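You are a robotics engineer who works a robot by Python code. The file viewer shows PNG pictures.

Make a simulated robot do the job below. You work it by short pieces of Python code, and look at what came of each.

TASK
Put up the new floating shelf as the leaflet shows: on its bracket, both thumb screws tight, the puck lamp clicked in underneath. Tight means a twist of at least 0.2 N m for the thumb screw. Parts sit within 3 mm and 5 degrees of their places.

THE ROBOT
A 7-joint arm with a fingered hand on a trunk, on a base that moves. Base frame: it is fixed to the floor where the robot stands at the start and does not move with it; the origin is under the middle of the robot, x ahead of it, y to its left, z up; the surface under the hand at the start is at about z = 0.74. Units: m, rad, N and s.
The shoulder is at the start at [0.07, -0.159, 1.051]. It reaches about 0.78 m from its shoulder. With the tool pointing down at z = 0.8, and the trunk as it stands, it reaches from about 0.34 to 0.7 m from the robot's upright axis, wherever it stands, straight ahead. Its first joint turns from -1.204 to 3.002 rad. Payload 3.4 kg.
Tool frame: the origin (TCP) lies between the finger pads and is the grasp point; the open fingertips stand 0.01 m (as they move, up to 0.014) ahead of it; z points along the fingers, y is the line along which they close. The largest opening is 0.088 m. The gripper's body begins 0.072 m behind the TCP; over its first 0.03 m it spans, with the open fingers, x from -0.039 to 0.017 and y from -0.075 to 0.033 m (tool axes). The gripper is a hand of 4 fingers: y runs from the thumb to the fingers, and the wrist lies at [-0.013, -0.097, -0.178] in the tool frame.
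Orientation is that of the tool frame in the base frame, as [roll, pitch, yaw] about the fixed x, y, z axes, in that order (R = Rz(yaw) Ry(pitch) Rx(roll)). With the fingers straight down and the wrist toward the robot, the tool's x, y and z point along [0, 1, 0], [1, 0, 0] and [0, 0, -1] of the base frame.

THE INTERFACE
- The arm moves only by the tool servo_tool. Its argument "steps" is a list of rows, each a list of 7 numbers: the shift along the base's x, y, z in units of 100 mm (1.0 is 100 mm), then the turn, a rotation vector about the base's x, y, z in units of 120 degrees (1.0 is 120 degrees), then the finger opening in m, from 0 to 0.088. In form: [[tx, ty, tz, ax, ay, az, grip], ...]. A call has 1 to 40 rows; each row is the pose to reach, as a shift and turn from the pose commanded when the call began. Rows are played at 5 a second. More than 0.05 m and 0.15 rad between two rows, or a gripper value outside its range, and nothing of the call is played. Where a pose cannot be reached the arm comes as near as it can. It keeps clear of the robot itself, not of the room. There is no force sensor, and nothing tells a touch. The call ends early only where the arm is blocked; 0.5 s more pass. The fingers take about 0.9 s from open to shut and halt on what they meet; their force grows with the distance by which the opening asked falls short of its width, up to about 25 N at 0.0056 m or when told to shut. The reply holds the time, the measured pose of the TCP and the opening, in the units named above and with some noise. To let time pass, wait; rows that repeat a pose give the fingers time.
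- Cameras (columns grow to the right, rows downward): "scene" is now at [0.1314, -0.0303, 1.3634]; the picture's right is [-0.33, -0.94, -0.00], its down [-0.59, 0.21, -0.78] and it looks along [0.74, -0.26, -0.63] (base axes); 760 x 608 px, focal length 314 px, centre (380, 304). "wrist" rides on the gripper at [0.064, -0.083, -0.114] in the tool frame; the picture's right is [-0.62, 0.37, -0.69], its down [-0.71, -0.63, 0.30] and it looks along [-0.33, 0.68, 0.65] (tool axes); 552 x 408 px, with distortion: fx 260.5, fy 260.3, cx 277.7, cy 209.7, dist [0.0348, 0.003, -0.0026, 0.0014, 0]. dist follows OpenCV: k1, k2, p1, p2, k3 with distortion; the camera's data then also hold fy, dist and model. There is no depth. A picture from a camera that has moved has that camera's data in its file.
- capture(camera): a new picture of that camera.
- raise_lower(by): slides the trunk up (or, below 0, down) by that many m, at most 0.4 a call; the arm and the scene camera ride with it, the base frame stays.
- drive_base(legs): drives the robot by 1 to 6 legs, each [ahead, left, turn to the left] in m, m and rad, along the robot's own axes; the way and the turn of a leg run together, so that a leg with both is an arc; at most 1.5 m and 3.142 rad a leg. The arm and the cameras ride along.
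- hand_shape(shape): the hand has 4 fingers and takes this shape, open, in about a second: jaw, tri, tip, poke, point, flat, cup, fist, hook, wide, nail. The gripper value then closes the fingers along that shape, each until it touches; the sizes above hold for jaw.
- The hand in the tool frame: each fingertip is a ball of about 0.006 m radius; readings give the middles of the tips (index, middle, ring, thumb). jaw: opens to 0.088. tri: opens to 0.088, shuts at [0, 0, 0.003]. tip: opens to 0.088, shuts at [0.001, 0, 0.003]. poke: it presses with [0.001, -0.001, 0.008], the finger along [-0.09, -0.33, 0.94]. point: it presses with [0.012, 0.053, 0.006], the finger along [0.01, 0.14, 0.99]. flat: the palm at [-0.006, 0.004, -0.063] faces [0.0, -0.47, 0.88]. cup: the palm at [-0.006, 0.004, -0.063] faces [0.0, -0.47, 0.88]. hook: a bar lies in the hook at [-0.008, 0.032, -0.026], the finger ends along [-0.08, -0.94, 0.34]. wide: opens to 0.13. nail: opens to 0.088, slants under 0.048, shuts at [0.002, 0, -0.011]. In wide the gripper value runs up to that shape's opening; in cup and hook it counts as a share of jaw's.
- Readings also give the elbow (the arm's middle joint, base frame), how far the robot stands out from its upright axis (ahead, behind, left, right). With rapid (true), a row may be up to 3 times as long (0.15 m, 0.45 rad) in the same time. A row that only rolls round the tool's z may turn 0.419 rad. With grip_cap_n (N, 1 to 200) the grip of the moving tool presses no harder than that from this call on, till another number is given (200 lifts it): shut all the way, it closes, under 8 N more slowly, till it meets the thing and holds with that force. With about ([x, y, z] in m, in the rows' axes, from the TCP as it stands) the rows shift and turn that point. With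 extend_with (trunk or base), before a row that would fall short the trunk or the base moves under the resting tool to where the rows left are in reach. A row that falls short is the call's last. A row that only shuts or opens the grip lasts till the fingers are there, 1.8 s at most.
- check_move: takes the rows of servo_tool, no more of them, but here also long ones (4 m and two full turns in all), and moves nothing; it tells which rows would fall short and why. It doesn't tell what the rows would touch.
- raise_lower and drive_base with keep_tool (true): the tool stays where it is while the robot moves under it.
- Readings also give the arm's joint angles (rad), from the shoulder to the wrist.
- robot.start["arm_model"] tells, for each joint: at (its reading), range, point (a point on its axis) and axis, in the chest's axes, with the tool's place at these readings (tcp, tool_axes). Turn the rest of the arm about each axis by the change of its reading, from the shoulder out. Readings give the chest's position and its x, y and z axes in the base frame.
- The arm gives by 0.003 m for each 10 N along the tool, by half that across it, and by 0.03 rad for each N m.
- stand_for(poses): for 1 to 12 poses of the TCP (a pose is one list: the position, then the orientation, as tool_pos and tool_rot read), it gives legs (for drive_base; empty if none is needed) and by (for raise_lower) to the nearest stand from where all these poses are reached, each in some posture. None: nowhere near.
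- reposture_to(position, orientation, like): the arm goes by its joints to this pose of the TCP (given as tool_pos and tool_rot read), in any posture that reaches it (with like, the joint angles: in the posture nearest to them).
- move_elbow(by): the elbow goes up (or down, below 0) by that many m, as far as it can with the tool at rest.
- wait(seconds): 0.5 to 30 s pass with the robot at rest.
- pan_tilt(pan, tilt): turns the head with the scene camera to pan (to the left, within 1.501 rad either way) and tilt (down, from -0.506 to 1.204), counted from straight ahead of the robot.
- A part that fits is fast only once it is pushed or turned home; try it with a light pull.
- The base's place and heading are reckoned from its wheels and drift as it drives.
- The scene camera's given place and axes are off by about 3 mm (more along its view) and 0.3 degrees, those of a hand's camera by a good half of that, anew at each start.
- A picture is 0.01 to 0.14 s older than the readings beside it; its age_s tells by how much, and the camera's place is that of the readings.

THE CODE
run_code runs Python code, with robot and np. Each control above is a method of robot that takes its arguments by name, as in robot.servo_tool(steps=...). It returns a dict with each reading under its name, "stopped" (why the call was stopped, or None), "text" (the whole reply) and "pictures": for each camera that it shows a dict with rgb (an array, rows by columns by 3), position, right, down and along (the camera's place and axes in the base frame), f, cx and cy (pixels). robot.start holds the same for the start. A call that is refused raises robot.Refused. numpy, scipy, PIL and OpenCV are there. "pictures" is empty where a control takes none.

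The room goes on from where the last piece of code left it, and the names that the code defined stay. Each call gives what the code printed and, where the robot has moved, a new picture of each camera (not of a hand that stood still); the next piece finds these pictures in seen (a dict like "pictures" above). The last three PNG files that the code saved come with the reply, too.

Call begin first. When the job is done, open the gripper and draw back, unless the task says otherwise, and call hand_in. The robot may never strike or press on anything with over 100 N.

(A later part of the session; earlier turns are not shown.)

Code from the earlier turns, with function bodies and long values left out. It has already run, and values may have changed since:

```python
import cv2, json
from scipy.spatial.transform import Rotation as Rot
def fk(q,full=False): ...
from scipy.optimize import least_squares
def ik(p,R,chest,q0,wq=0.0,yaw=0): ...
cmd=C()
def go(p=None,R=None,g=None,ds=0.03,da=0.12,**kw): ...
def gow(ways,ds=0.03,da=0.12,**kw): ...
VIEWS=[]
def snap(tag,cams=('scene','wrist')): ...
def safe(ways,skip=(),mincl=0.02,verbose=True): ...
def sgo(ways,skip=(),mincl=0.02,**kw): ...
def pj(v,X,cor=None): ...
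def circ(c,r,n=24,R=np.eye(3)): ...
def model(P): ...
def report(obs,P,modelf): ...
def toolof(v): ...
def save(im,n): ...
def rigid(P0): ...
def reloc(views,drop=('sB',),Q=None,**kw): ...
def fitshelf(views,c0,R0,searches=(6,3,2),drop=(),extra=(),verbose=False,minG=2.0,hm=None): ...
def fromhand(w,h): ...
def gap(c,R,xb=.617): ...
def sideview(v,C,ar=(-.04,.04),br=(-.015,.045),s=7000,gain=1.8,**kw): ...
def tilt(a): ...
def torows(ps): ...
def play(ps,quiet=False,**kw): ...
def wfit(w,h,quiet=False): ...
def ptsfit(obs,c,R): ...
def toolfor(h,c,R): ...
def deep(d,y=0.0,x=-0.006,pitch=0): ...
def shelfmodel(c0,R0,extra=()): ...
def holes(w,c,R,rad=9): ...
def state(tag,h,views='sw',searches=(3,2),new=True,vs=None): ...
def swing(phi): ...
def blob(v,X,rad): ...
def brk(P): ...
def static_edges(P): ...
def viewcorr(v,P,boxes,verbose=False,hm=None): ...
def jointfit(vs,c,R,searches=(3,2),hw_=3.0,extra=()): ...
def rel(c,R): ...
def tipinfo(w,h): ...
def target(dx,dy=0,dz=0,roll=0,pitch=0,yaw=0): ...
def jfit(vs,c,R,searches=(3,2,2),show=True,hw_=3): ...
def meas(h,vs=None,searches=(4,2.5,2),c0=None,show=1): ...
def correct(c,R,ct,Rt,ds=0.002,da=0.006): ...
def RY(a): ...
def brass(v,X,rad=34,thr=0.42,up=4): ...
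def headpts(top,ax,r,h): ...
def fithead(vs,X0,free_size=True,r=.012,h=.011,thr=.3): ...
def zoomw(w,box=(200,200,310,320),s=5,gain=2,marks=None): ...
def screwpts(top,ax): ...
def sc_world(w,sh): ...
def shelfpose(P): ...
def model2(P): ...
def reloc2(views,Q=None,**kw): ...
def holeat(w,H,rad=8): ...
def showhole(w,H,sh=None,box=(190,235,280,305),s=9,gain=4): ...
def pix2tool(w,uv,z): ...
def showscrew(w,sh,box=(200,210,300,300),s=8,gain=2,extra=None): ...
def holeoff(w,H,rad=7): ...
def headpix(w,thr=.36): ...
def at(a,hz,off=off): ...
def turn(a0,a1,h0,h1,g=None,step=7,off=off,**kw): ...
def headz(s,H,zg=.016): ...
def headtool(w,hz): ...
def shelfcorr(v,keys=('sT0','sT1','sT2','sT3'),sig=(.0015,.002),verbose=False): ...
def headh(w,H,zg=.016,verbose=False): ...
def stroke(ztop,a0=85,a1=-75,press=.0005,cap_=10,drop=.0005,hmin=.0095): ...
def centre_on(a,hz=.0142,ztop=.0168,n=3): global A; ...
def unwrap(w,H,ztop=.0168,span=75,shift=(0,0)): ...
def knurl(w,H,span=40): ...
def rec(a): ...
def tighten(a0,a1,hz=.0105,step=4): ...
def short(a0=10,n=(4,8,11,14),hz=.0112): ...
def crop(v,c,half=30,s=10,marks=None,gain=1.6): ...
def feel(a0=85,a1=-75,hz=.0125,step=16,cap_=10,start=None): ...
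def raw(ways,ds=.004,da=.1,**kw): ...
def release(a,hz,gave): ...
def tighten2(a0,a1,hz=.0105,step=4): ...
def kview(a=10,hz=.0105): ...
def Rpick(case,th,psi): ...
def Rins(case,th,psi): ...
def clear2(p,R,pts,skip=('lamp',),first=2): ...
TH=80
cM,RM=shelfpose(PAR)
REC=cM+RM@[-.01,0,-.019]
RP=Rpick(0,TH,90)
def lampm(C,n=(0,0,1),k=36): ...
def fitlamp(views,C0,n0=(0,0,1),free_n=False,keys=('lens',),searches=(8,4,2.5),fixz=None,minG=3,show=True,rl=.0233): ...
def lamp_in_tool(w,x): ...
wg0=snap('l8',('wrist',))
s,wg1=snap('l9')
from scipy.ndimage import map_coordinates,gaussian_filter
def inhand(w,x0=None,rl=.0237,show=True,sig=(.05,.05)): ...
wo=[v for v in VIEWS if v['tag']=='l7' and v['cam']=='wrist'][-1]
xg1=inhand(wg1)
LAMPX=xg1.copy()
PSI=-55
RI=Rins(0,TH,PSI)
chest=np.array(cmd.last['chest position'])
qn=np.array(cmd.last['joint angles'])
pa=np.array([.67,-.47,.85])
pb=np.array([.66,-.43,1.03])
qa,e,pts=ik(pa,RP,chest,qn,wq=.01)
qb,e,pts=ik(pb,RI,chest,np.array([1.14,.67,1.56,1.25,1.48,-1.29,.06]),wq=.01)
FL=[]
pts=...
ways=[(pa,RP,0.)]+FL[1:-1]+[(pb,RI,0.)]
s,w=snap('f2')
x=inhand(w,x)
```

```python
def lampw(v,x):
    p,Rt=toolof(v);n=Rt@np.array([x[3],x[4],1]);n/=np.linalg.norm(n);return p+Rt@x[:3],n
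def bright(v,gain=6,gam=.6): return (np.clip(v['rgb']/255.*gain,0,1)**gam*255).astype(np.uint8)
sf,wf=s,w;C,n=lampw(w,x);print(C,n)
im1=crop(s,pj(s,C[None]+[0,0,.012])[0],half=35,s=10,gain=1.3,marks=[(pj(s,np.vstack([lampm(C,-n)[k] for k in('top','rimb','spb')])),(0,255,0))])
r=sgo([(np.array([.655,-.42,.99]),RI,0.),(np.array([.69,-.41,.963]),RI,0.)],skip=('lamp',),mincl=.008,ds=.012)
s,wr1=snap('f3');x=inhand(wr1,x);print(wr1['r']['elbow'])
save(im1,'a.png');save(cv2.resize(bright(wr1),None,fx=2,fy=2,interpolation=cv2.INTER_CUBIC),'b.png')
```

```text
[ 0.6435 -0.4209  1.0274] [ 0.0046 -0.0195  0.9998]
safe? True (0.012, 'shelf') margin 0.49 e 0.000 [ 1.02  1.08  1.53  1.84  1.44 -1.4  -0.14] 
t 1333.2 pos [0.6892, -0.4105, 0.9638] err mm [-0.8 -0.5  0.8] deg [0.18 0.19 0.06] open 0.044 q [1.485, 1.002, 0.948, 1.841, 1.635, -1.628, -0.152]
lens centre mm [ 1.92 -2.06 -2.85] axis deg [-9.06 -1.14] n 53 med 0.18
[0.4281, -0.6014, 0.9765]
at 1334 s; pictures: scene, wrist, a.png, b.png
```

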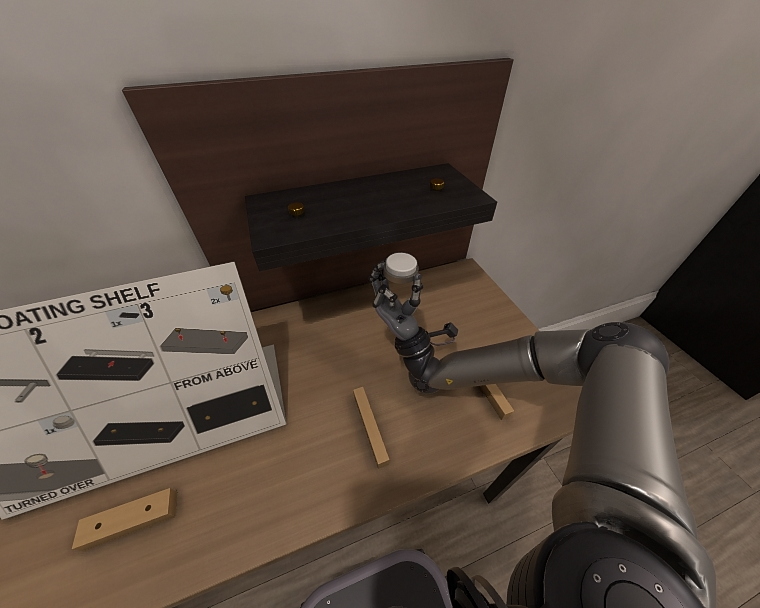

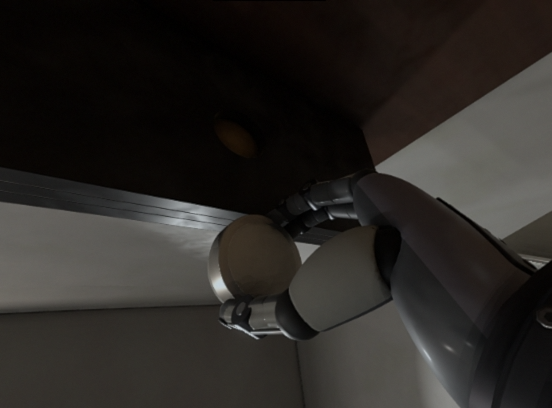

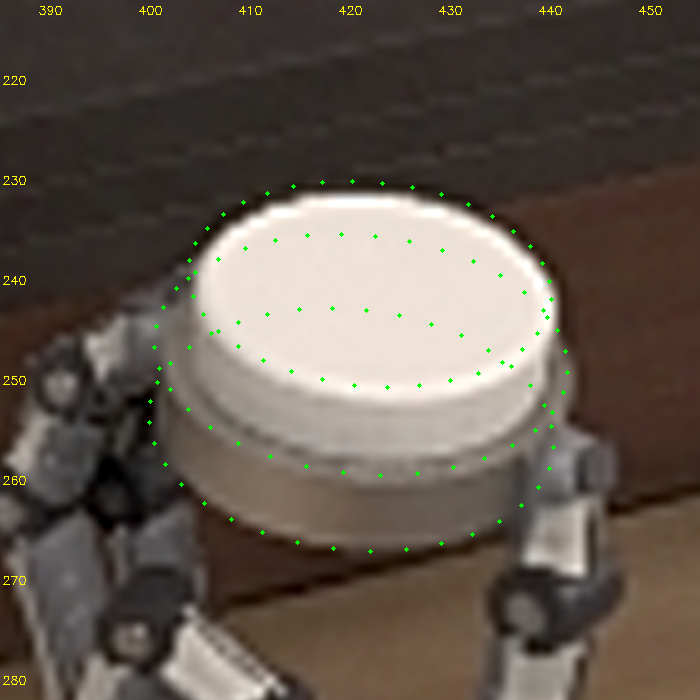

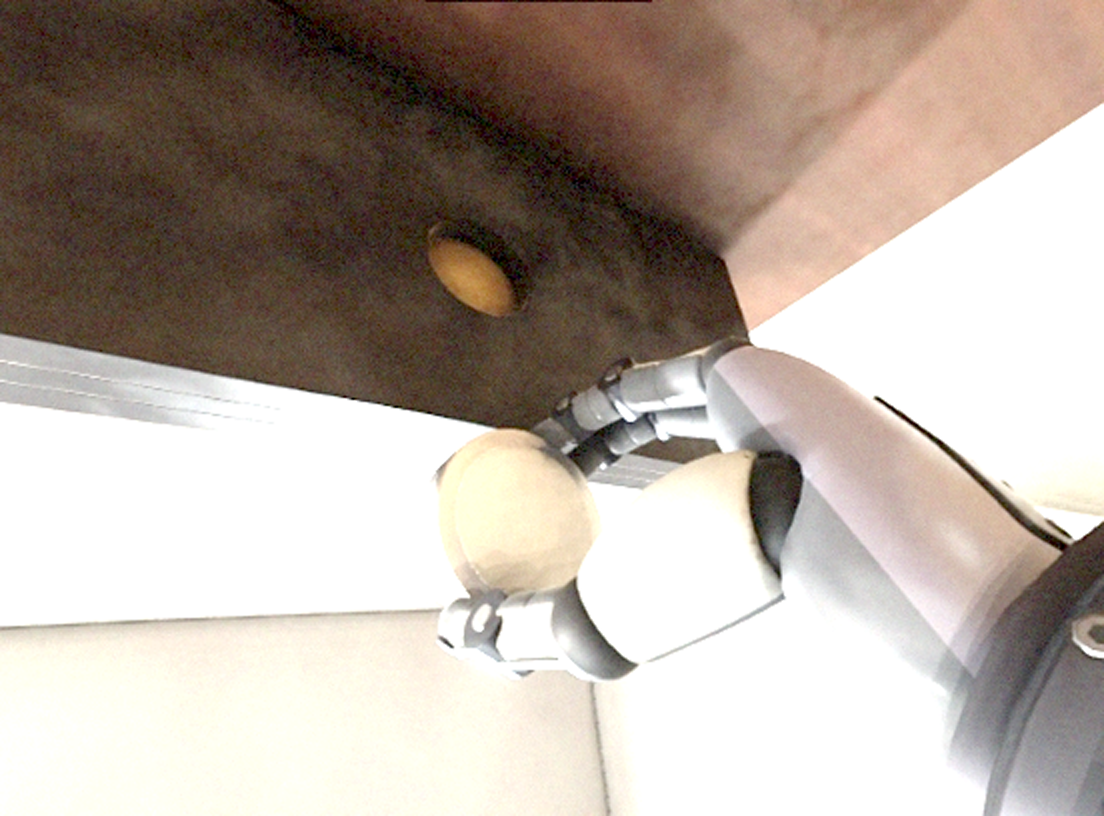

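```python
def asnap(tag,n=6):
    vs=[snap(tag,('wrist',)) for i in range(n)];v=dict(vs[-1]);v['rgb']=np.mean([u['rgb'].astype(float) for u in vs],0);v['position']=np.mean([u['position'] for u in vs],0)
    Rm=Rot.from_matrix([u['_R'] if '_R' in u else np.stack([u['right'],u['down'],u['along']],1) for u in vs]).mean().as_matrix();v['_R']=Rm;v['right'],v['down'],v['along']=Rm.T;return v
wa=asnap('f4')
def bcrop(v,c,half,s,gain,marks=None):
    u=dict(v);u['rgb']=np.clip(v['rgb']*gain,0,255);return crop(u,c,half,s,marks,gain=1)
C,n=lampw(wa,LAMPX);m=lampm(C,-n,60)
i1=bcrop(wa,pj(wa,REC[None])[0],40,9,9,[(pj(wa,circ(REC,.0253,48)),(0,255,0)),(pj(wa,circ(REC+[0,0,.012],.0253,48)),(0,255,255))])
i2=bcrop(wa,(255,262),60,6,2.6,[(pj(wa,np.vstack([m['top']+.001*n,m['rimb'],m['spb']])),(0,255,0))])
save(np.hstack([i1,i2]),'a.png')
```

```text
at 1337 s; pictures: scene, wrist, a.png
```

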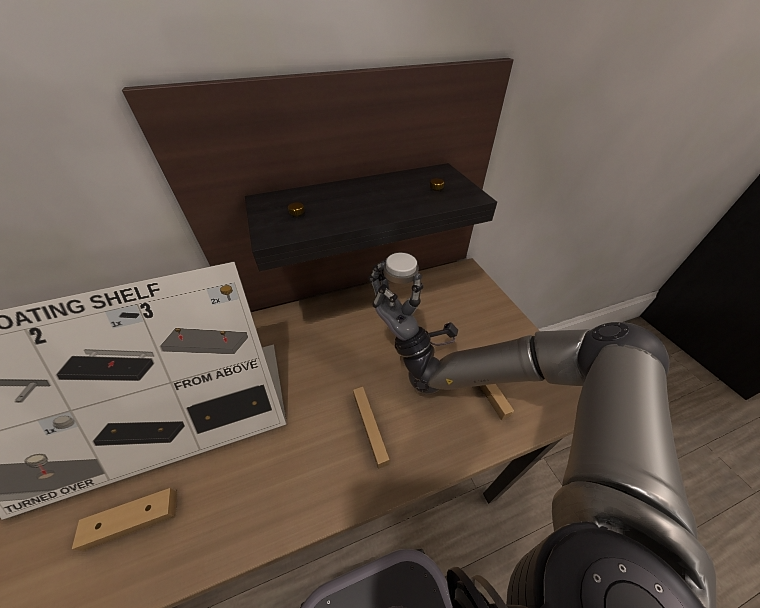

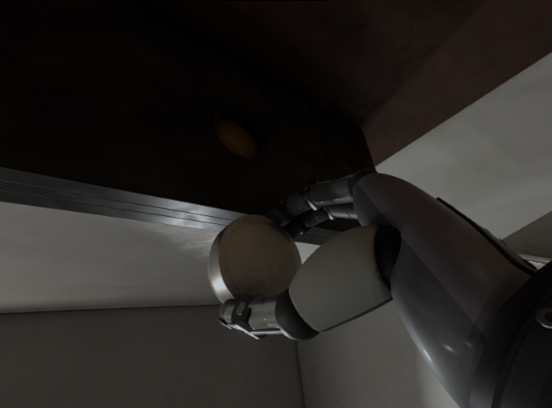

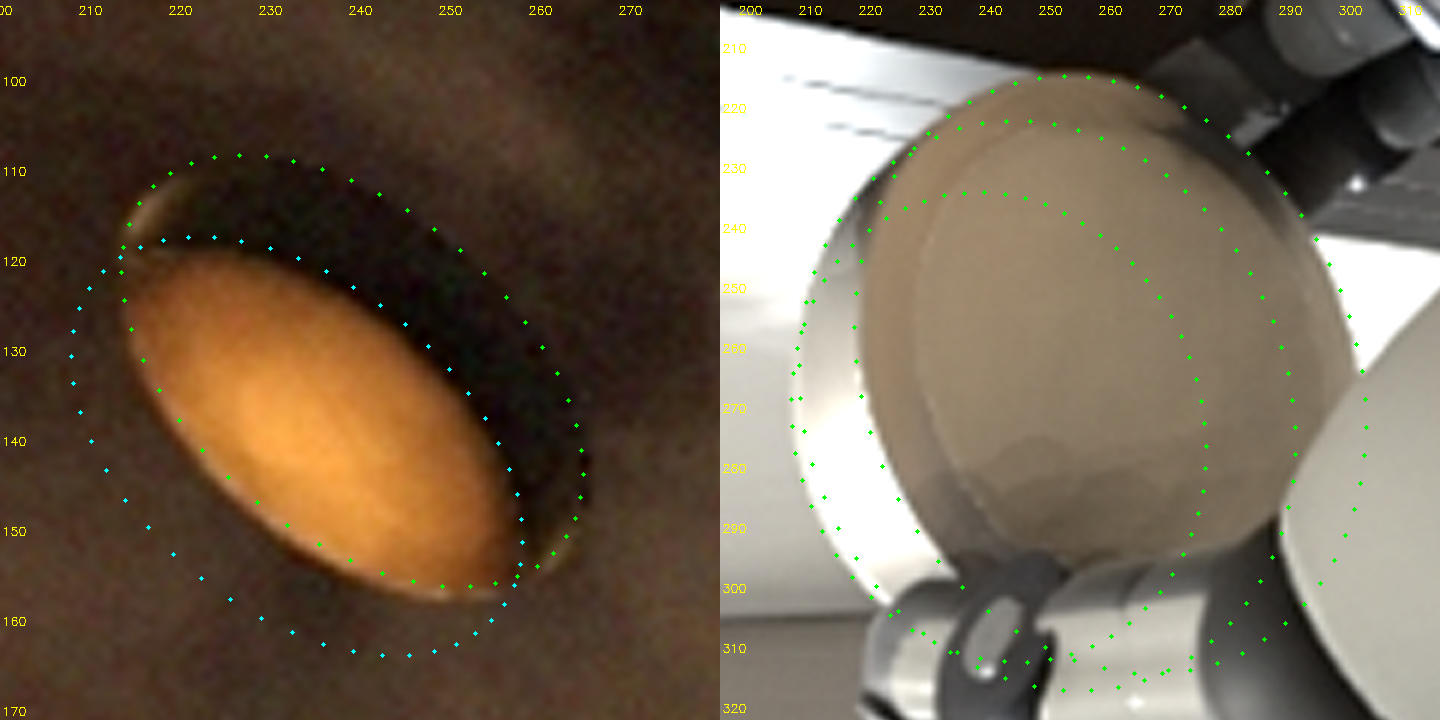

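```python
print(lampw(wa,LAMPX),RM[:,2])
r=sgo([(np.array([.70,-.42,.960]),RI,0.),(np.array([.765,-.455,.960]),RI,0.)],skip=('lamp','shelf'),mincl=.008,ds=.01)
wb=asnap('f5',4);print(wb['r']['elbow'])
r=sgo([(np.array([.815,-.47,.960]),RI,0.)],skip=('lamp','shelf'),mincl=.008,ds=.01)
wc=asnap('f6',4);print(wc['r']['elbow'])
save(np.hstack([bcrop(v,pj(v,REC[None])[0],50,7,9,[(pj(v,circ(REC,.0253,48)),(0,255,0)),(pj(v,circ(REC+[0,0,.012],.0253,48)),(0,255,255))]) for v in (wb,wc)]),'a.png')
```

```text
(array([ 0.689 , -0.4106,  0.9606]), array([ 0.0147, -0.0076,  0.9999])) [0. 0. 1.]
safe? True (0.011, 'table') margin 0.58 e 0.000 [ 1.08  0.96  1.55  1.45  1.43 -1.36  0.13] 
t 1339.2 pos [0.7655, -0.4566, 0.9581] err mm [ 0.5 -1.6 -1.9] deg [0.19 0.27 0.07] open 0.0438 q [1.463, 0.888, 0.99, 1.454, 1.7, -1.583, 0.131]
[0.4543, -0.5772, 0.971]
safe? True (0.011, 'table') margin 0.63 e 0.000 [ 1.14  0.81  1.54  1.14  1.43 -1.35  0.3 ] 
t 1342.9 pos [0.8151, -0.4714, 0.9583] err mm [ 0.1 -1.4 -1.7] deg [-0.01  0.27  0.21] open 0.0441 q [1.417, 0.75, 1.025, 1.141, 1.745, -1.541, 0.304]
[0.4774, -0.5506, 0.9573]
at 1345 s; pictures: scene, wrist, a.png
```

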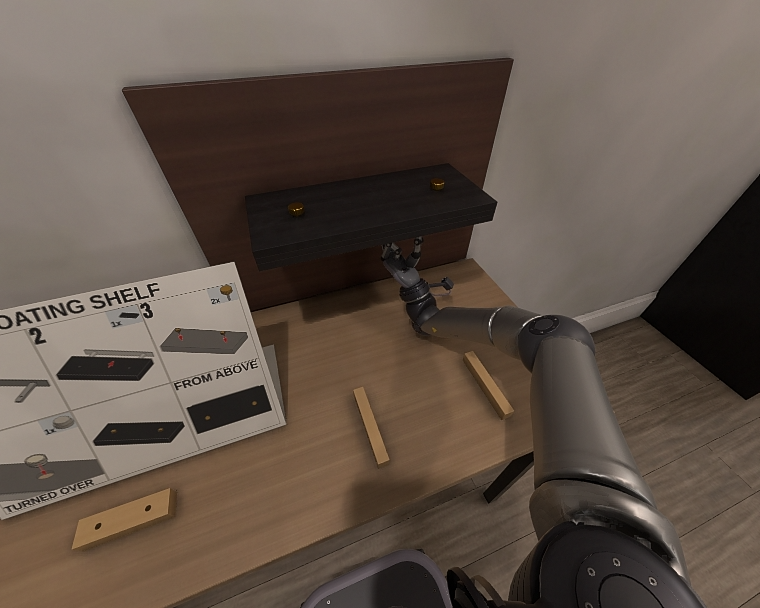

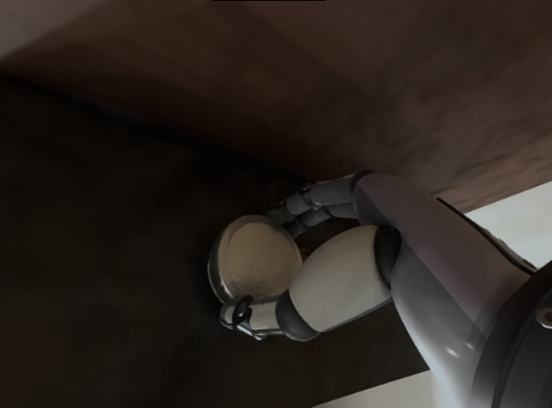

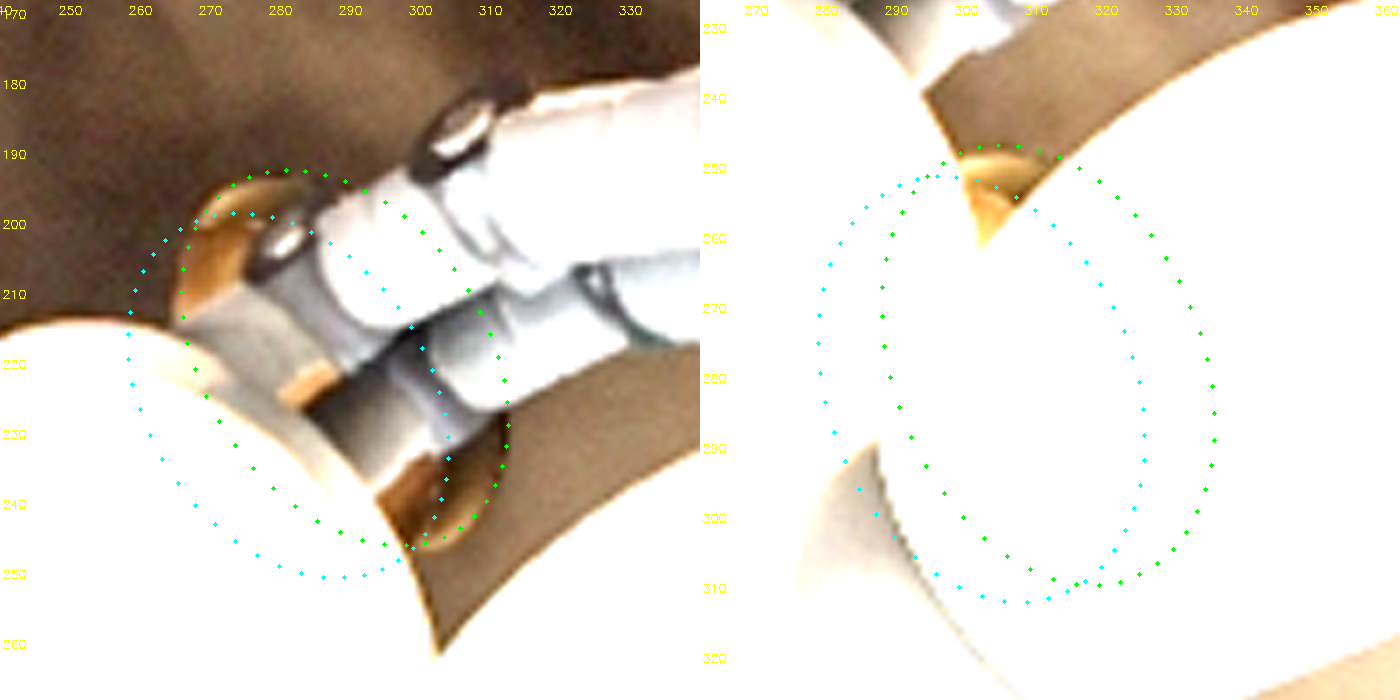

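```python
r=sgo([(np.array([.815,-.345,.960]),RI,0.)],skip=('lamp','shelf'),mincl=.008,ds=.015)
wd=asnap('f7',4);print(wd['r']['elbow'])
r=sgo([(np.array([.765,-.36,.960]),RI,0.)],skip=('lamp','shelf'),mincl=.008,ds=.015)
we=asnap('f8',4);print(we['r']['elbow'])
save(np.hstack([bcrop(v,pj(v,REC[None])[0],56,6,7,[(pj(v,circ(REC,.0253,48)),(0,255,0)),(pj(v,circ(REC+[0,0,.012],.0253,48)),(0,255,255))]) for v in (wd,we)]),'a.png')
```

```text
safe? True (0.011, 'table') margin 0.66 e 0.000 [ 1.12  0.61  1.57  1.23  1.48 -1.29  0.01] 
t 1348.0 pos [0.8144, -0.3459, 0.9601] err mm [-0.6 -0.9  0.1] deg [0.18 0.19 0.06] open 0.044 q [1.396, 0.559, 1.093, 1.241, 1.812, -1.517, 0.019]
[0.507, -0.5019, 0.9475]
safe? True (0.011, 'table') margin 0.68 e 0.000 [ 1.07  0.79  1.57  1.51  1.48 -1.32 -0.11] 
t 1351.4 pos [0.7639, -0.3594, 0.9608] err mm [-1.1  0.6  0.8] deg [0.08 0.13 0.12] open 0.044 q [1.424, 0.721, 1.059, 1.518, 1.759, -1.571, -0.098]
[0.482, -0.5398, 0.9563]
at 1353 s; pictures: scene, wrist, a.png
```

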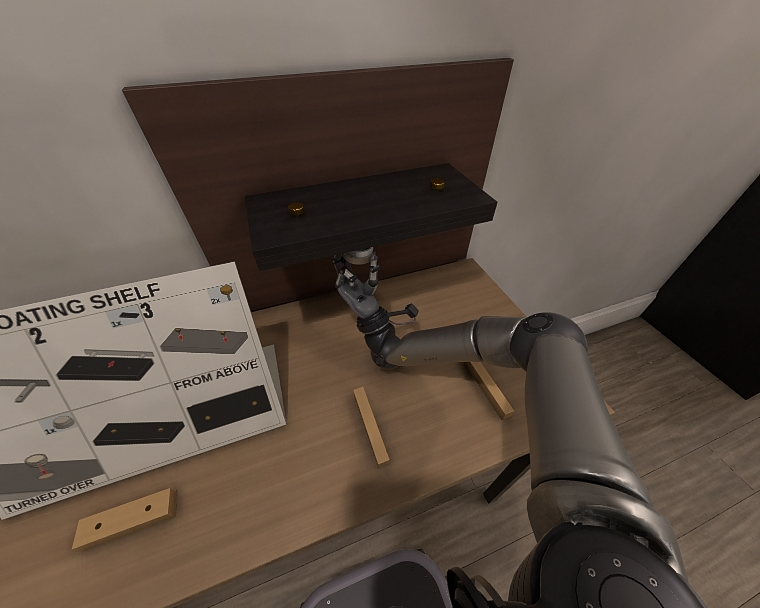

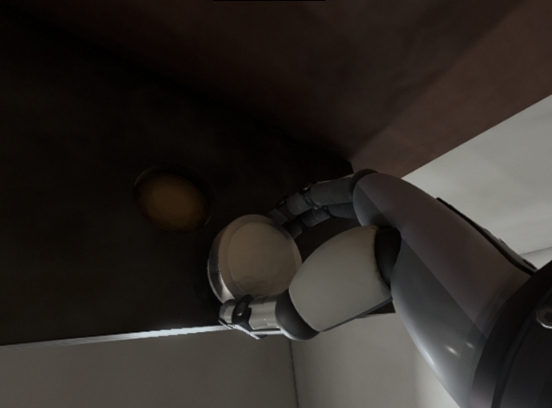

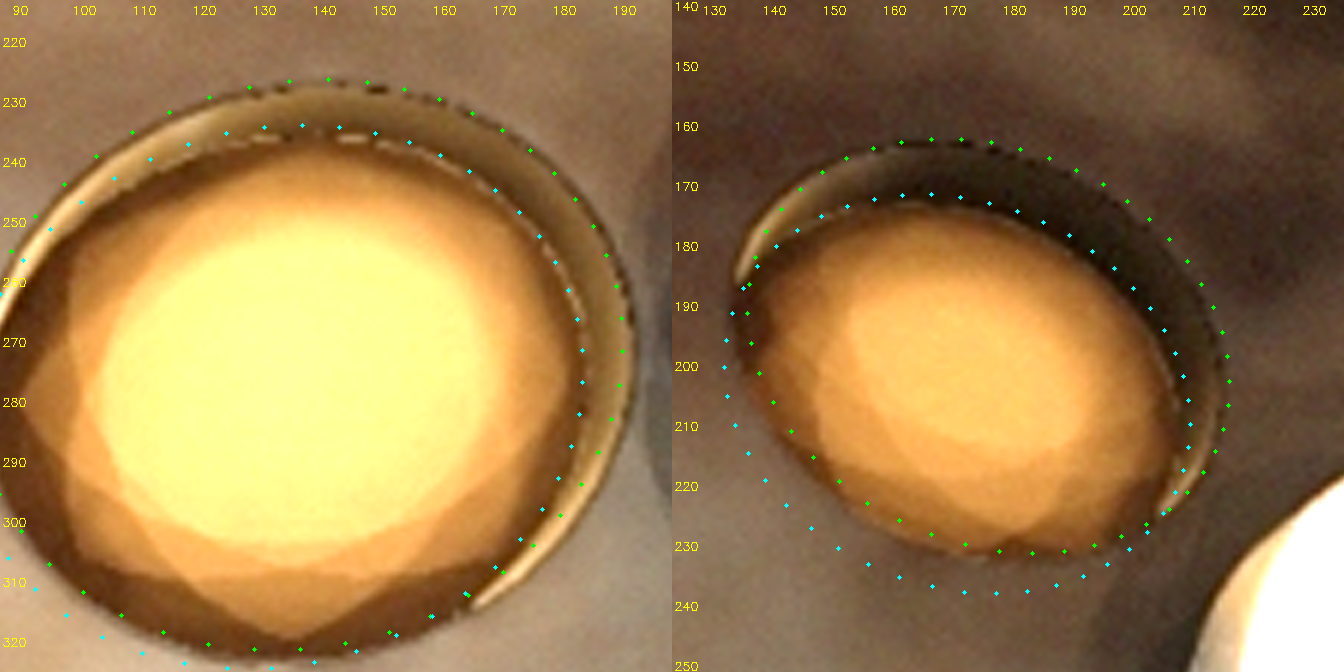

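```python
def edgefit(views,ptsf,x0,feat,searches=(4,2.5,1.5),minG=.0,sign=-1,mask=None,prior=None,xs=1e-3,show=True):
    x=np.array(x0,float);F=[feat(v) for v in views]
    for sr in searches:
        obs=[]
        for v,g in zip(views,F):
            uv=pj(v,ptsf(x,v));c=uv.mean(0);tg=np.roll(uv,-1,0)-np.roll(uv,1,0);nn=np.stack([tg[:,1],-tg[:,0]],1);nn/=np.linalg.norm(nn,axis=1)[:,None];nn*=np.sign(((uv-c)*nn).sum(1))[:,None]
            ss=np.arange(-sr,sr+.01,.05);P=uv[:,None]+ss[None,:,None]*nn[:,None];I=map_coordinates(g,[P[...,1],P[...,0]],order=3,mode='nearest');G=np.gradient(I,.05,axis=1);G=abs(G) if sign==0 else sign*G;k=G.argmax(1)
            ok=(G.max(1)>minG)&(k>0)&(k<len(ss)-1)
            if mask: ok&=mask(uv,v)
            obs.append((v,ok,uv[ok]+ss[k[ok],None]*nn[ok],nn[ok]))
        so=least_squares(lambda x:np.concatenate([((pj(v,ptsf(x,v)[ok])-m)*n_).sum(1) for v,ok,m,n_ in obs]+([prior(x)] if prior else [])),x,loss='cauchy',f_scale=.3,x_scale=xs);x=so.x
    if show: print(x.round(4),[int(o[1].sum()) for o in obs],'med %.2f'%np.median(abs(so.fun)))
    edgefit.obs=obs;return x
def chroma(v):
    a=gaussian_filter(v['rgb'].astype(float),(.8,.8,0));return (a[...,0]-a[...,2])/(a[...,0]+a[...,2]+6)
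tt=np.linspace(0,2*np.pi,100,endpoint=False);CC=np.stack([np.cos(tt),np.sin(tt),0*tt],1)
mouth=lambda x,v:x[:3]+x[3]*CC
for v in (wa,we,wd):
    xr=edgefit([v],mouth,np.r_[REC,.0255],chroma,minG=.015,prior=lambda x:[(x[2]-REC[2])/1e-5])
xr=edgefit([wa,we,wd],mouth,np.r_[REC,.0255],chroma,minG=.015)
save(np.hstack([bcrop(v,pj(v,REC[None])[0],58,4,7,[(pj(v,mouth(xr,v)[::2]),(0,255,0)),(o[2],(255,0,0))]) for v,o in zip((wa,we,wd),edgefit.obs)]),'a.png')
for v in (wa,wb,wc,wd,we): inhand(v,LAMPX)
print(REC)
```

```text
[ 0.8132 -0.4044  0.9901  0.0254] [54] med 0.33
[ 0.8145 -0.4032  0.9901  0.0255] [74] med 0.41
[ 0.8148 -0.4013  0.9901  0.0256] [92] med 0.27
[ 0.8161 -0.4017  0.9938  0.0258] [44, 78, 82] med 0.44
lens centre mm [ 1.77 -1.83 -2.57] axis deg [-9.08 -1.02] n 54 med 0.12
lens centre mm [ 1.47 -1.59 -2.2 ] axis deg [-9.29 -0.38] n 66 med 0.08
lens centre mm [ 1.66 -1.23 -1.58] axis deg [-9.08  0.07] n 72 med 0.09
lens centre mm [ 1.46 -1.47 -2.06] axis deg [-8.71 -0.01] n 67 med 0.09
lens centre mm [ 1.14 -0.82 -1.14] axis deg [-8.97  0.48] n 64 med 0.09
[ 0.8153 -0.4023  0.9901]
at 1353 s; pictures: a.png
```

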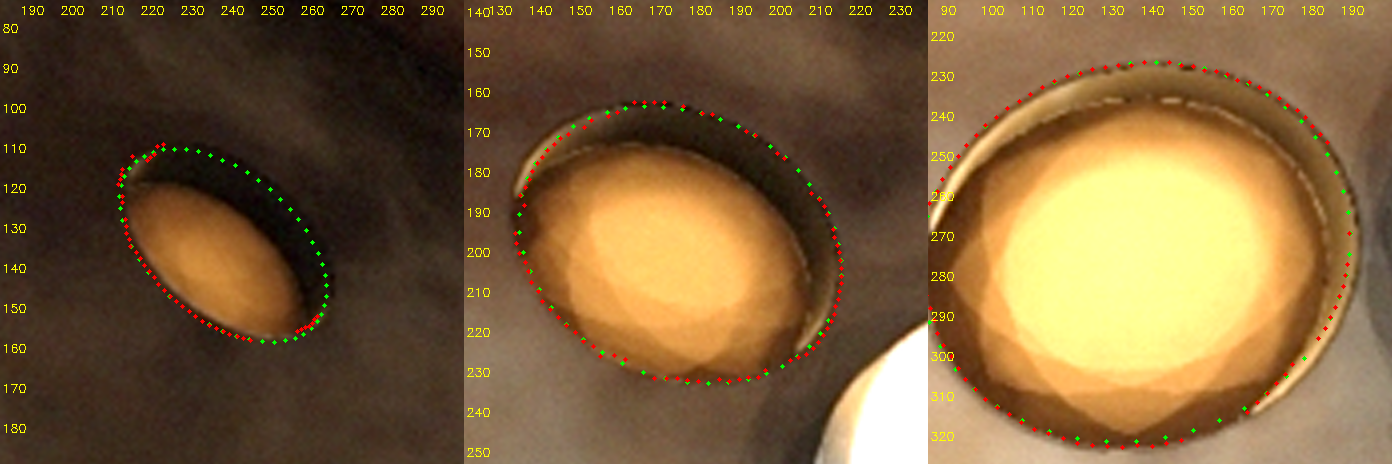

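```python
LX=np.array([.0012,-.0010,-.0017,np.tan(np.radians(-9.2)),np.tan(np.radians(.1))])
nt=np.array([LX[3],LX[4],1]);nt/=np.linalg.norm(nt);SPT=LX[:3]+.0245*nt
nw=RI@nt;ax=np.cross(nw,[0,0,1]);RI2=Rot.from_rotvec(ax).as_matrix()@RI;print(np.degrees(np.linalg.norm(ax)))
RC=np.array([.8150,-.4020,.9905])
def lpose(d,dxy=(0,0)): return RC+[dxy[0],dxy[1],d]-RI2@SPT
print(lpose(-.006))
r=go(lpose(-.006),RI2,ds=.012)
r=go(lpose(-.003),RI2,ds=.002)
def look(tag,n=3,gain=6):
    v=asnap(tag,n);p,Rt=toolof(v);x=inhand(v,LX,show=False);C,nn=lampw(v,LX)
    print(tag,'err',((p-cmd.p)*1000).round(1),'rot',np.degrees(Rot.from_matrix(Rt@cmd.R.T).as_rotvec()).round(2),'spigot top-RC',((C+.0245*nn-RC)*1000).round(1),'| in hand',(x[:3]*1000).round(1),np.degrees(np.arctan(x[3:])).round(1),'open',v['r']['opening'],'chest',v['r']['chest position'])
    m=lampm(C,-nn,48);return v,bcrop(v,(250,262),62,5,gain,[(pj(v,circ(RC,.0256,60)),(0,255,0)),(pj(v,m['spb']),(255,0,0))])
v,im=look('i0');save(np.hstack([im,bcrop(v,(250,262),62,5,6)]),'a.png')
```

```text
0.8060402483624355
[ 0.8153 -0.4007  0.9619]
t 1355.1 pos [0.8148, -0.4006, 0.9608] err mm [-0.5  0.1 -1.1] deg [-0.02  0.17  0.18] open 0.0442 q [1.407, 0.658, 1.072, 1.215, 1.759, -1.52, 0.133]
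t 1355.9 pos [0.8159, -0.4005, 0.9641] err mm [ 0.6  0.2 -0.8] deg [ 0.1   0.19 -0.  ] open 0.0442 q [1.415, 0.663, 1.073, 1.223, 1.761, -1.513, 0.129]
i0 err [ 0.6 -0.  -0.1] rot [ 0.06  0.19 -0.01] spigot top-RC [ 0.7 -0.  -3.1] | in hand [ 1.3 -1.1 -1.3] [-8.8  0.6] open 0.0438 chest [0.1907, -0.2174, 1.0036]
at 1357 s; pictures: scene, wrist, a.png
```

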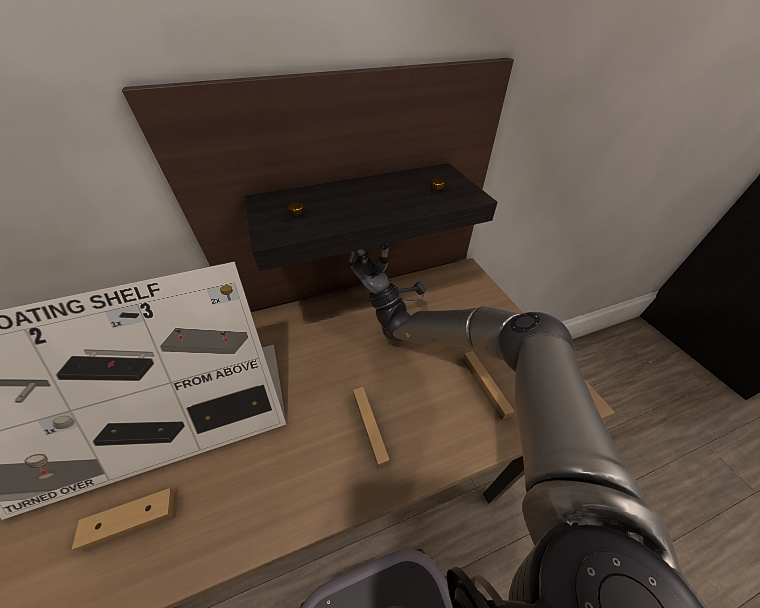

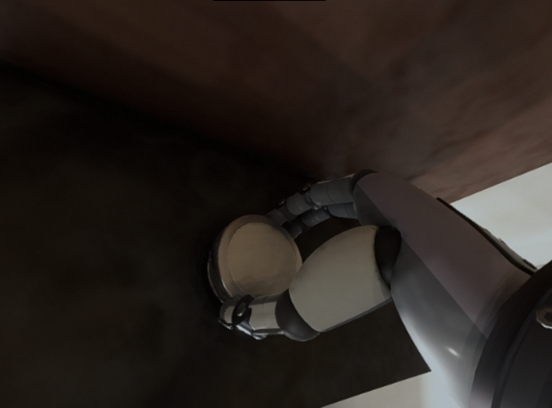

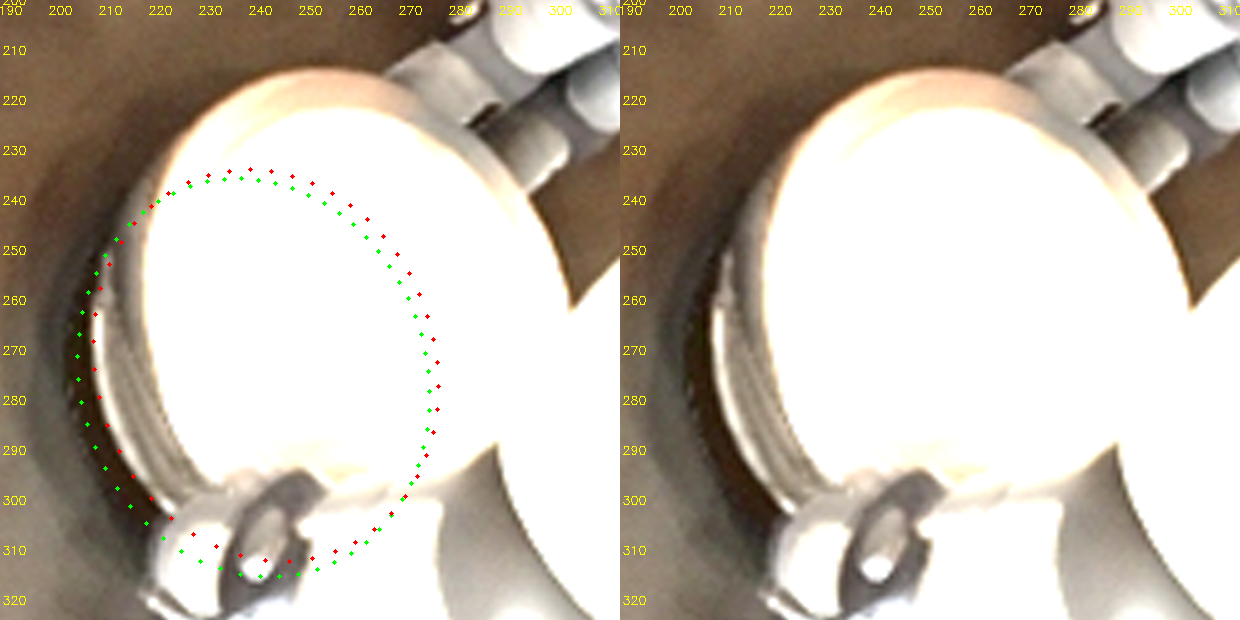

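```python
ims=[]
for d in (0.,.002,.004):
    go(lpose(d,(-.0003,-.0002)),RI2,ds=.001,quiet=True);v,im=look('i%d'%round(d*1000),2);ims.append(bcrop(v,(235,268),45,5,5))
    if (toolof(v)[0]-cmd.p)[2]<-.0022: break
save(np.hstack(ims),'a.png')
```

```text
i0 err [-1.   0.  -1.3] rot [0.05 0.22 0.06] spigot top-RC [-1.2 -0.2 -1.3] | in hand [ 1.1 -1.  -1.3] [-8.9  0.7] open 0.0438 chest [0.1907, -0.2174, 1.0036]
i2 err [-0.1  1.2 -1.7] rot [0.1  0.22 0.04] spigot top-RC [-0.3  0.9  0.3] | in hand [ 2.1 -1.9 -2.4] [-8.6 -0.2] open 0.0441 chest [0.1907, -0.2174, 1.0036]
i4 err [ 0.6  2.8 -0.7] rot [0.01 0.2  0.04] spigot top-RC [0.4 2.6 3.3] | in hand [ 1.8 -1.3 -1.7] [-9.3  0.2] open 0.0439 chest [0.1907, -0.2174, 1.0036]
at 1363 s; pictures: scene, wrist, a.png
```

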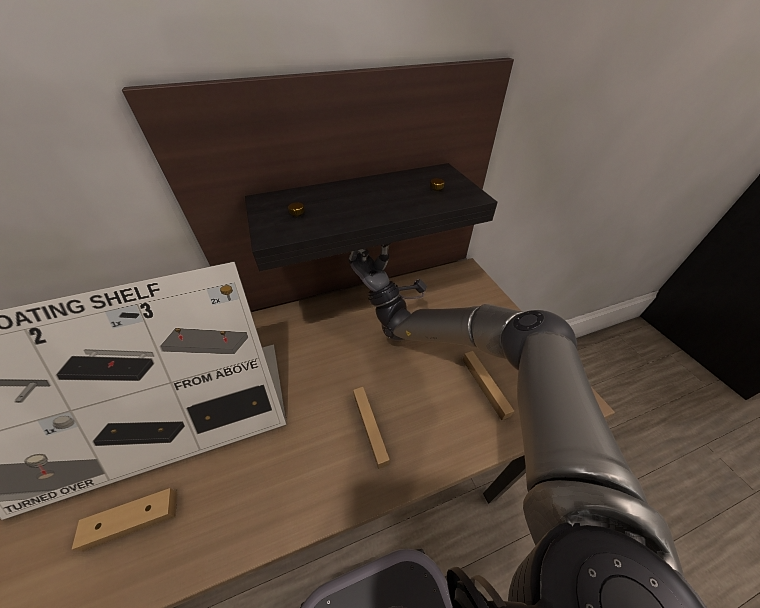

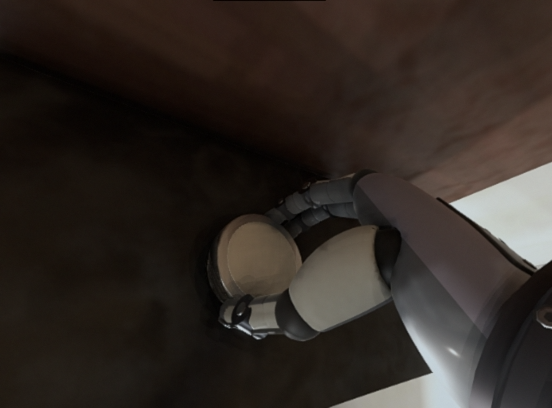

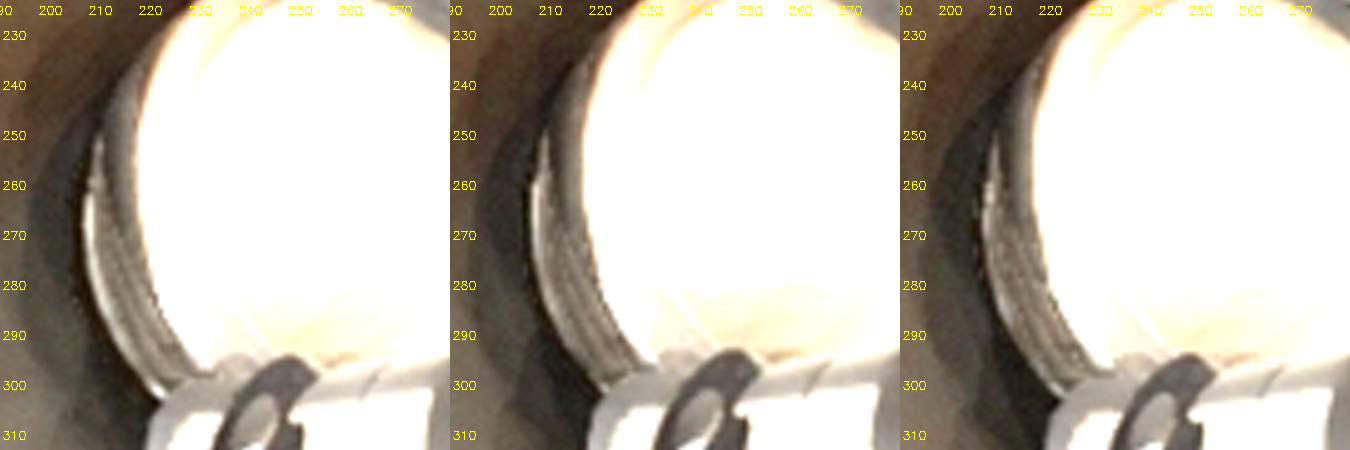

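```python
ims=[];dxy=np.array([.0002,.0020])
for d in (.006,.008,.010):
    go(lpose(d,dxy),RI2,ds=.001,quiet=True);v,im=look('i%d'%round(d*1000),2);ims.append(bcrop(v,(250,262),58,4,3.5));e=toolof(v)[0]-cmd.p
    if e[2]<-.003: break
    dxy=dxy+np.clip(e[:2],-.001,.001)*.5
save(np.hstack(ims),'a.png');print(dxy,v['r']['fingertips'])
```

```text
i6 err [-0.   0.2 -0.6] rot [ 0.04  0.2  -0.07] spigot top-RC [0.3 2.2 5.4] | in hand [ 2.1 -1.7 -1.8] [-8.3 -0.1] open 0.044 chest [0.1906, -0.218, 1.0036]
i8 err [-0.5 -0.3 -1. ] rot [ 0.19  0.16 -0.1 ] spigot top-RC [-0.3  1.8  7. ] | in hand [ 1.6 -2.1 -2.2] [-8.1 -0.3] open 0.0437 chest [0.1915, -0.2187, 1.005]
i10 err [ 0.1  0.3 -1. ] rot [ 0.05  0.23 -0.14] spigot top-RC [0.1 2.2 9. ] | in hand [ 2.  -1.9 -2.1] [-8.2 -0.2] open 0.0437 chest [0.1917, -0.2183, 1.005]
[-0.      0.0021] [[0.0084, 0.029, 0.0026], [-0.0073, 0.0288, 0.0036], [-0.0207, -0.0023, -0.0546], [0.0011, -0.0325, 0.003]]
at 1370 s; pictures: scene, wrist, a.png
```

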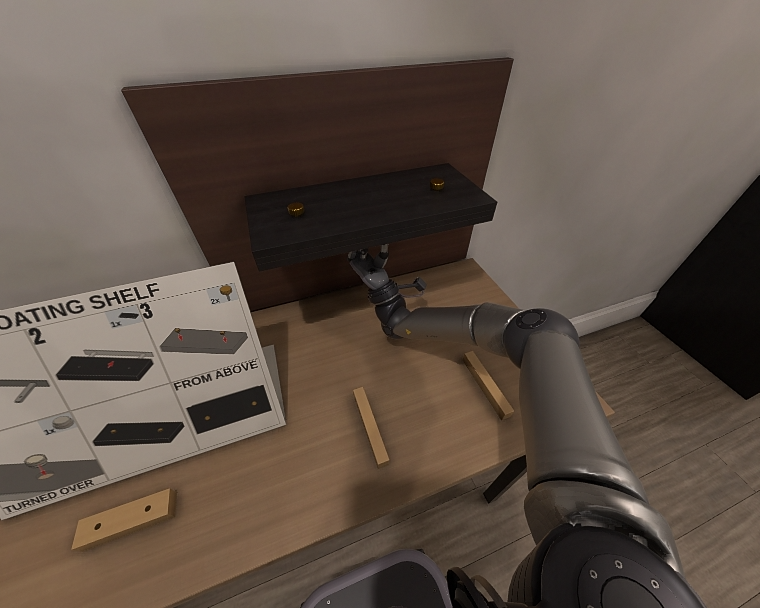

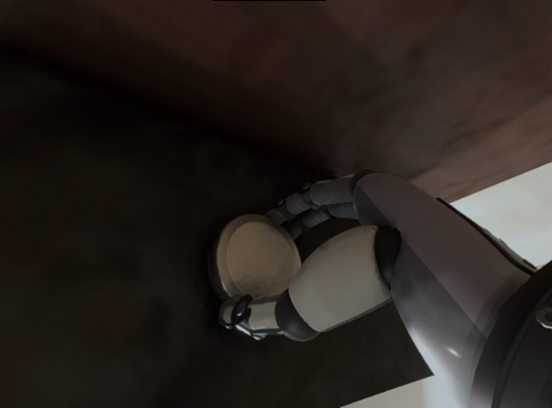

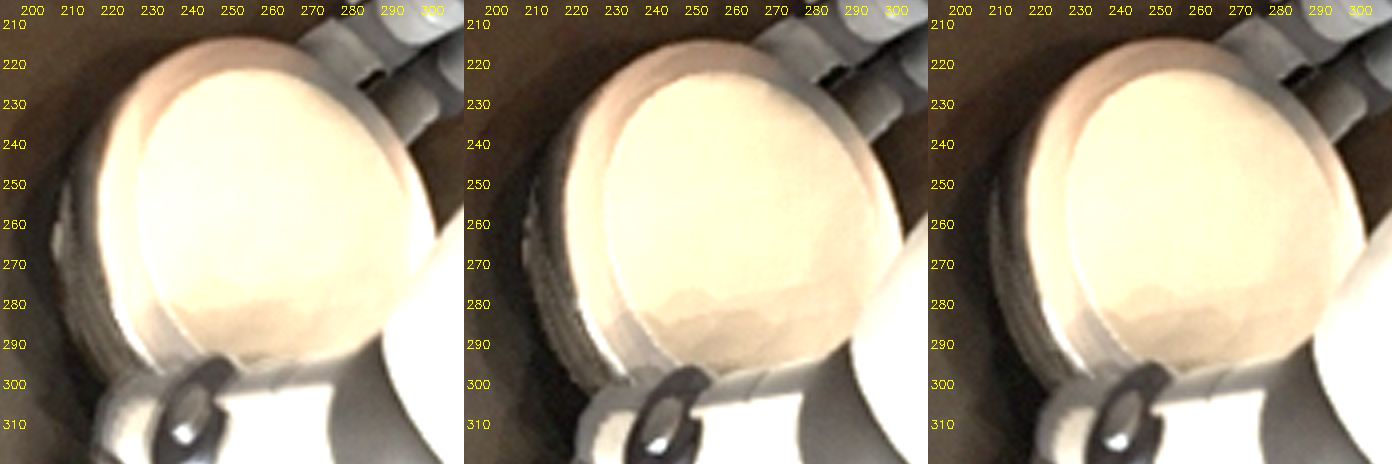

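```python
ims=[];IV=[]
for d in (.0115,.013,.0145,.016,.0175):
    go(lpose(d,dxy),RI2,ds=.001,quiet=True);v,im=look('i%.1f'%(d*1000),3);IV.append(v);ims.append(bcrop(v,(250,262),58,4,3.5));e=toolof(v)[0]-cmd.p
    print('   tips',v['r']['fingertips'][0],v['r']['fingertips'][1],v['r']['fingertips'][3])
    if e[2]<-.0055 or inhand(v,LX,show=False)[2]<-.0042: break
save(np.hstack(ims[-3:]),'a.png')
```

```text
i11.5 err [-1.2  0.7 -0.5] rot [ 0.13  0.17 -0.02] spigot top-RC [-1.1  2.8 11. ] | in hand [ 2.1 -1.3 -1. ] [-8.2  0.5] open 0.0437 chest [0.1917, -0.2185, 1.005]
   tips [0.0084, 0.029, 0.0026] [-0.0073, 0.0288, 0.0036] [0.0011, -0.0325, 0.003]
i13.0 err [ 0.4 -0.4 -1.8] rot [0.08 0.26 0.  ] spigot top-RC [ 0.4  1.7 11.2] | in hand [ 2.2 -2.  -1.9] [-8.4 -0.1] open 0.0438 chest [0.1917, -0.2186, 1.005]
   tips [0.0071, 0.0285, 0.0028] [-0.0073, 0.0288, 0.0036] [0.0011, -0.0325, 0.003]
i14.5 err [ 0.   1.4 -2.7] rot [0.09 0.44 0.01] spigot top-RC [ 0.2  3.5 11.8] | in hand [ 2.2 -2.1 -2. ] [-8.4 -0.2] open 0.0438 chest [0.1921, -0.2187, 1.005]
   tips [0.0071, 0.0285, 0.0028] [-0.0073, 0.0288, 0.0036] [0.0011, -0.0325, 0.003]
i16.0 err [-0.1  0.6 -5. ] rot [-0.11  0.51  0.03] spigot top-RC [ 0.1  2.8 11. ] | in hand [ 2.  -2.4 -2.1] [-8.7 -0.1] open 0.0438 chest [0.1918, -0.2196, 1.0044]
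   tips [0.0071, 0.0285, 0.0028] [-0.0069, 0.0291, 0.0034] [-0.0001, -0.034, 0.0035]
i17.5 err [ 1.   0.2 -5.4] rot [-0.12  0.64  0.08] spigot top-RC [ 1.2  2.4 12.1] | in hand [ 1.6 -1.9 -1.1] [-9.2  0.8] open 0.0438 chest [0.192, -0.2196, 1.0044]
   tips [0.0071, 0.0271, 0.0029] [-0.0069, 0.0291, 0.0034] [-0.0001, -0.034, 0.0035]
at 1380 s; pictures: scene, wrist, a.png
```

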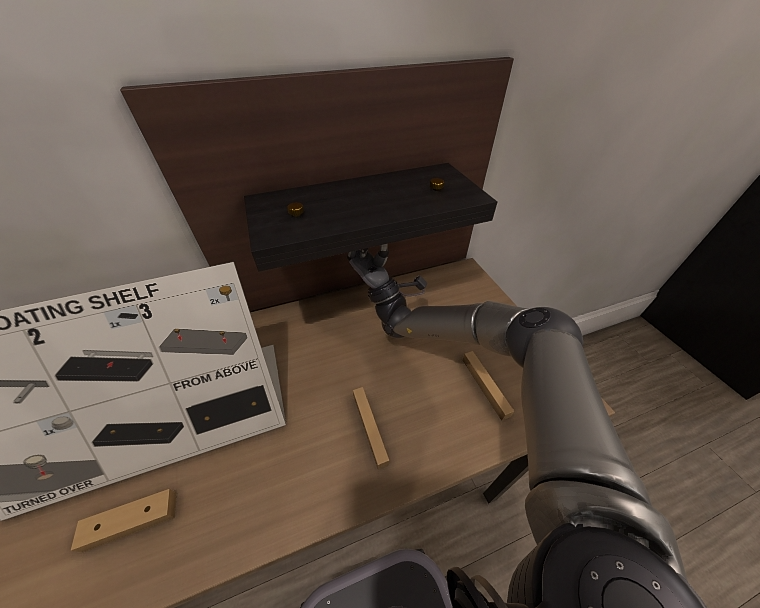

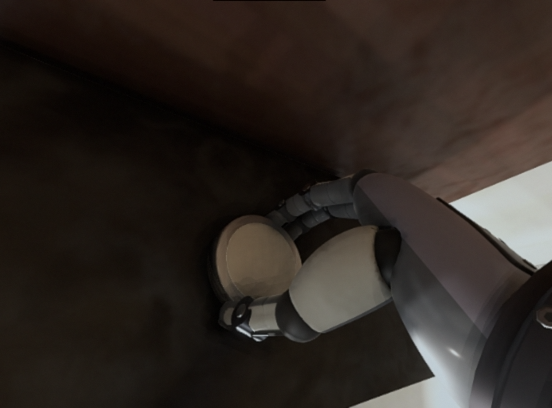

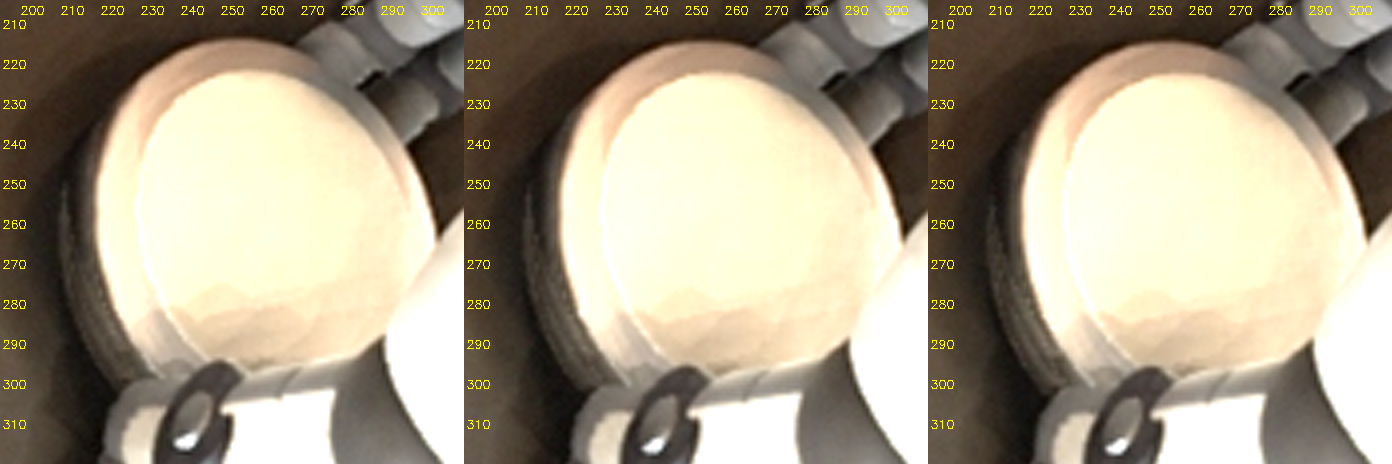

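```python
dxy=np.array([.0002,.0026]);ims=[]
for d in (.013,.010,.008):
    go(lpose(d,dxy),RI2,ds=.001,quiet=True);v,im=look('p%.1f'%(d*1000),3);ims.append(bcrop(v,(250,262),58,4,3.5))
go(lpose(.0115,dxy),RI2,ds=.001,quiet=True);v,im=look('p11.5',2)
save(np.hstack(ims),'a.png')
```

```text
p13.0 err [ 0.7 -1.8 -1.1] rot [ 0.08  0.21 -0.1 ] spigot top-RC [ 1.   0.8 11.9] | in hand [ 1.3 -2.1 -1.7] [-8.2  0.2] open 0.043 chest [0.1912, -0.2192, 1.0045]
p10.0 err [0.4 0.7 1.3] rot [ 0.17  0.05 -0.03] spigot top-RC [ 0.7  3.3 11.3] | in hand [ 2.2 -2.7 -2.3] [-5.8 -0.1] open 0.0436 chest [0.191, -0.2189, 1.0051]
p8.0 err [ 0.1 -0.1  0.3] rot [ 0.14  0.22 -0.06] spigot top-RC [0.4 2.5 8.3] | in hand [ 1.9 -2.3 -1.9] [-5.2 -0. ] open 0.0433 chest [0.1911, -0.219, 1.0051]
p11.5 err [ 0.1  0.2 -1.5] rot [ 0.03  0.35 -0.16] spigot top-RC [ 0.4  2.8 10. ] | in hand [ 2.2 -2.2 -1.6] [-8.   0.4] open 0.0433 chest [0.1915, -0.2194, 1.0051]
at 1389 s; pictures: scene, wrist, a.png
```

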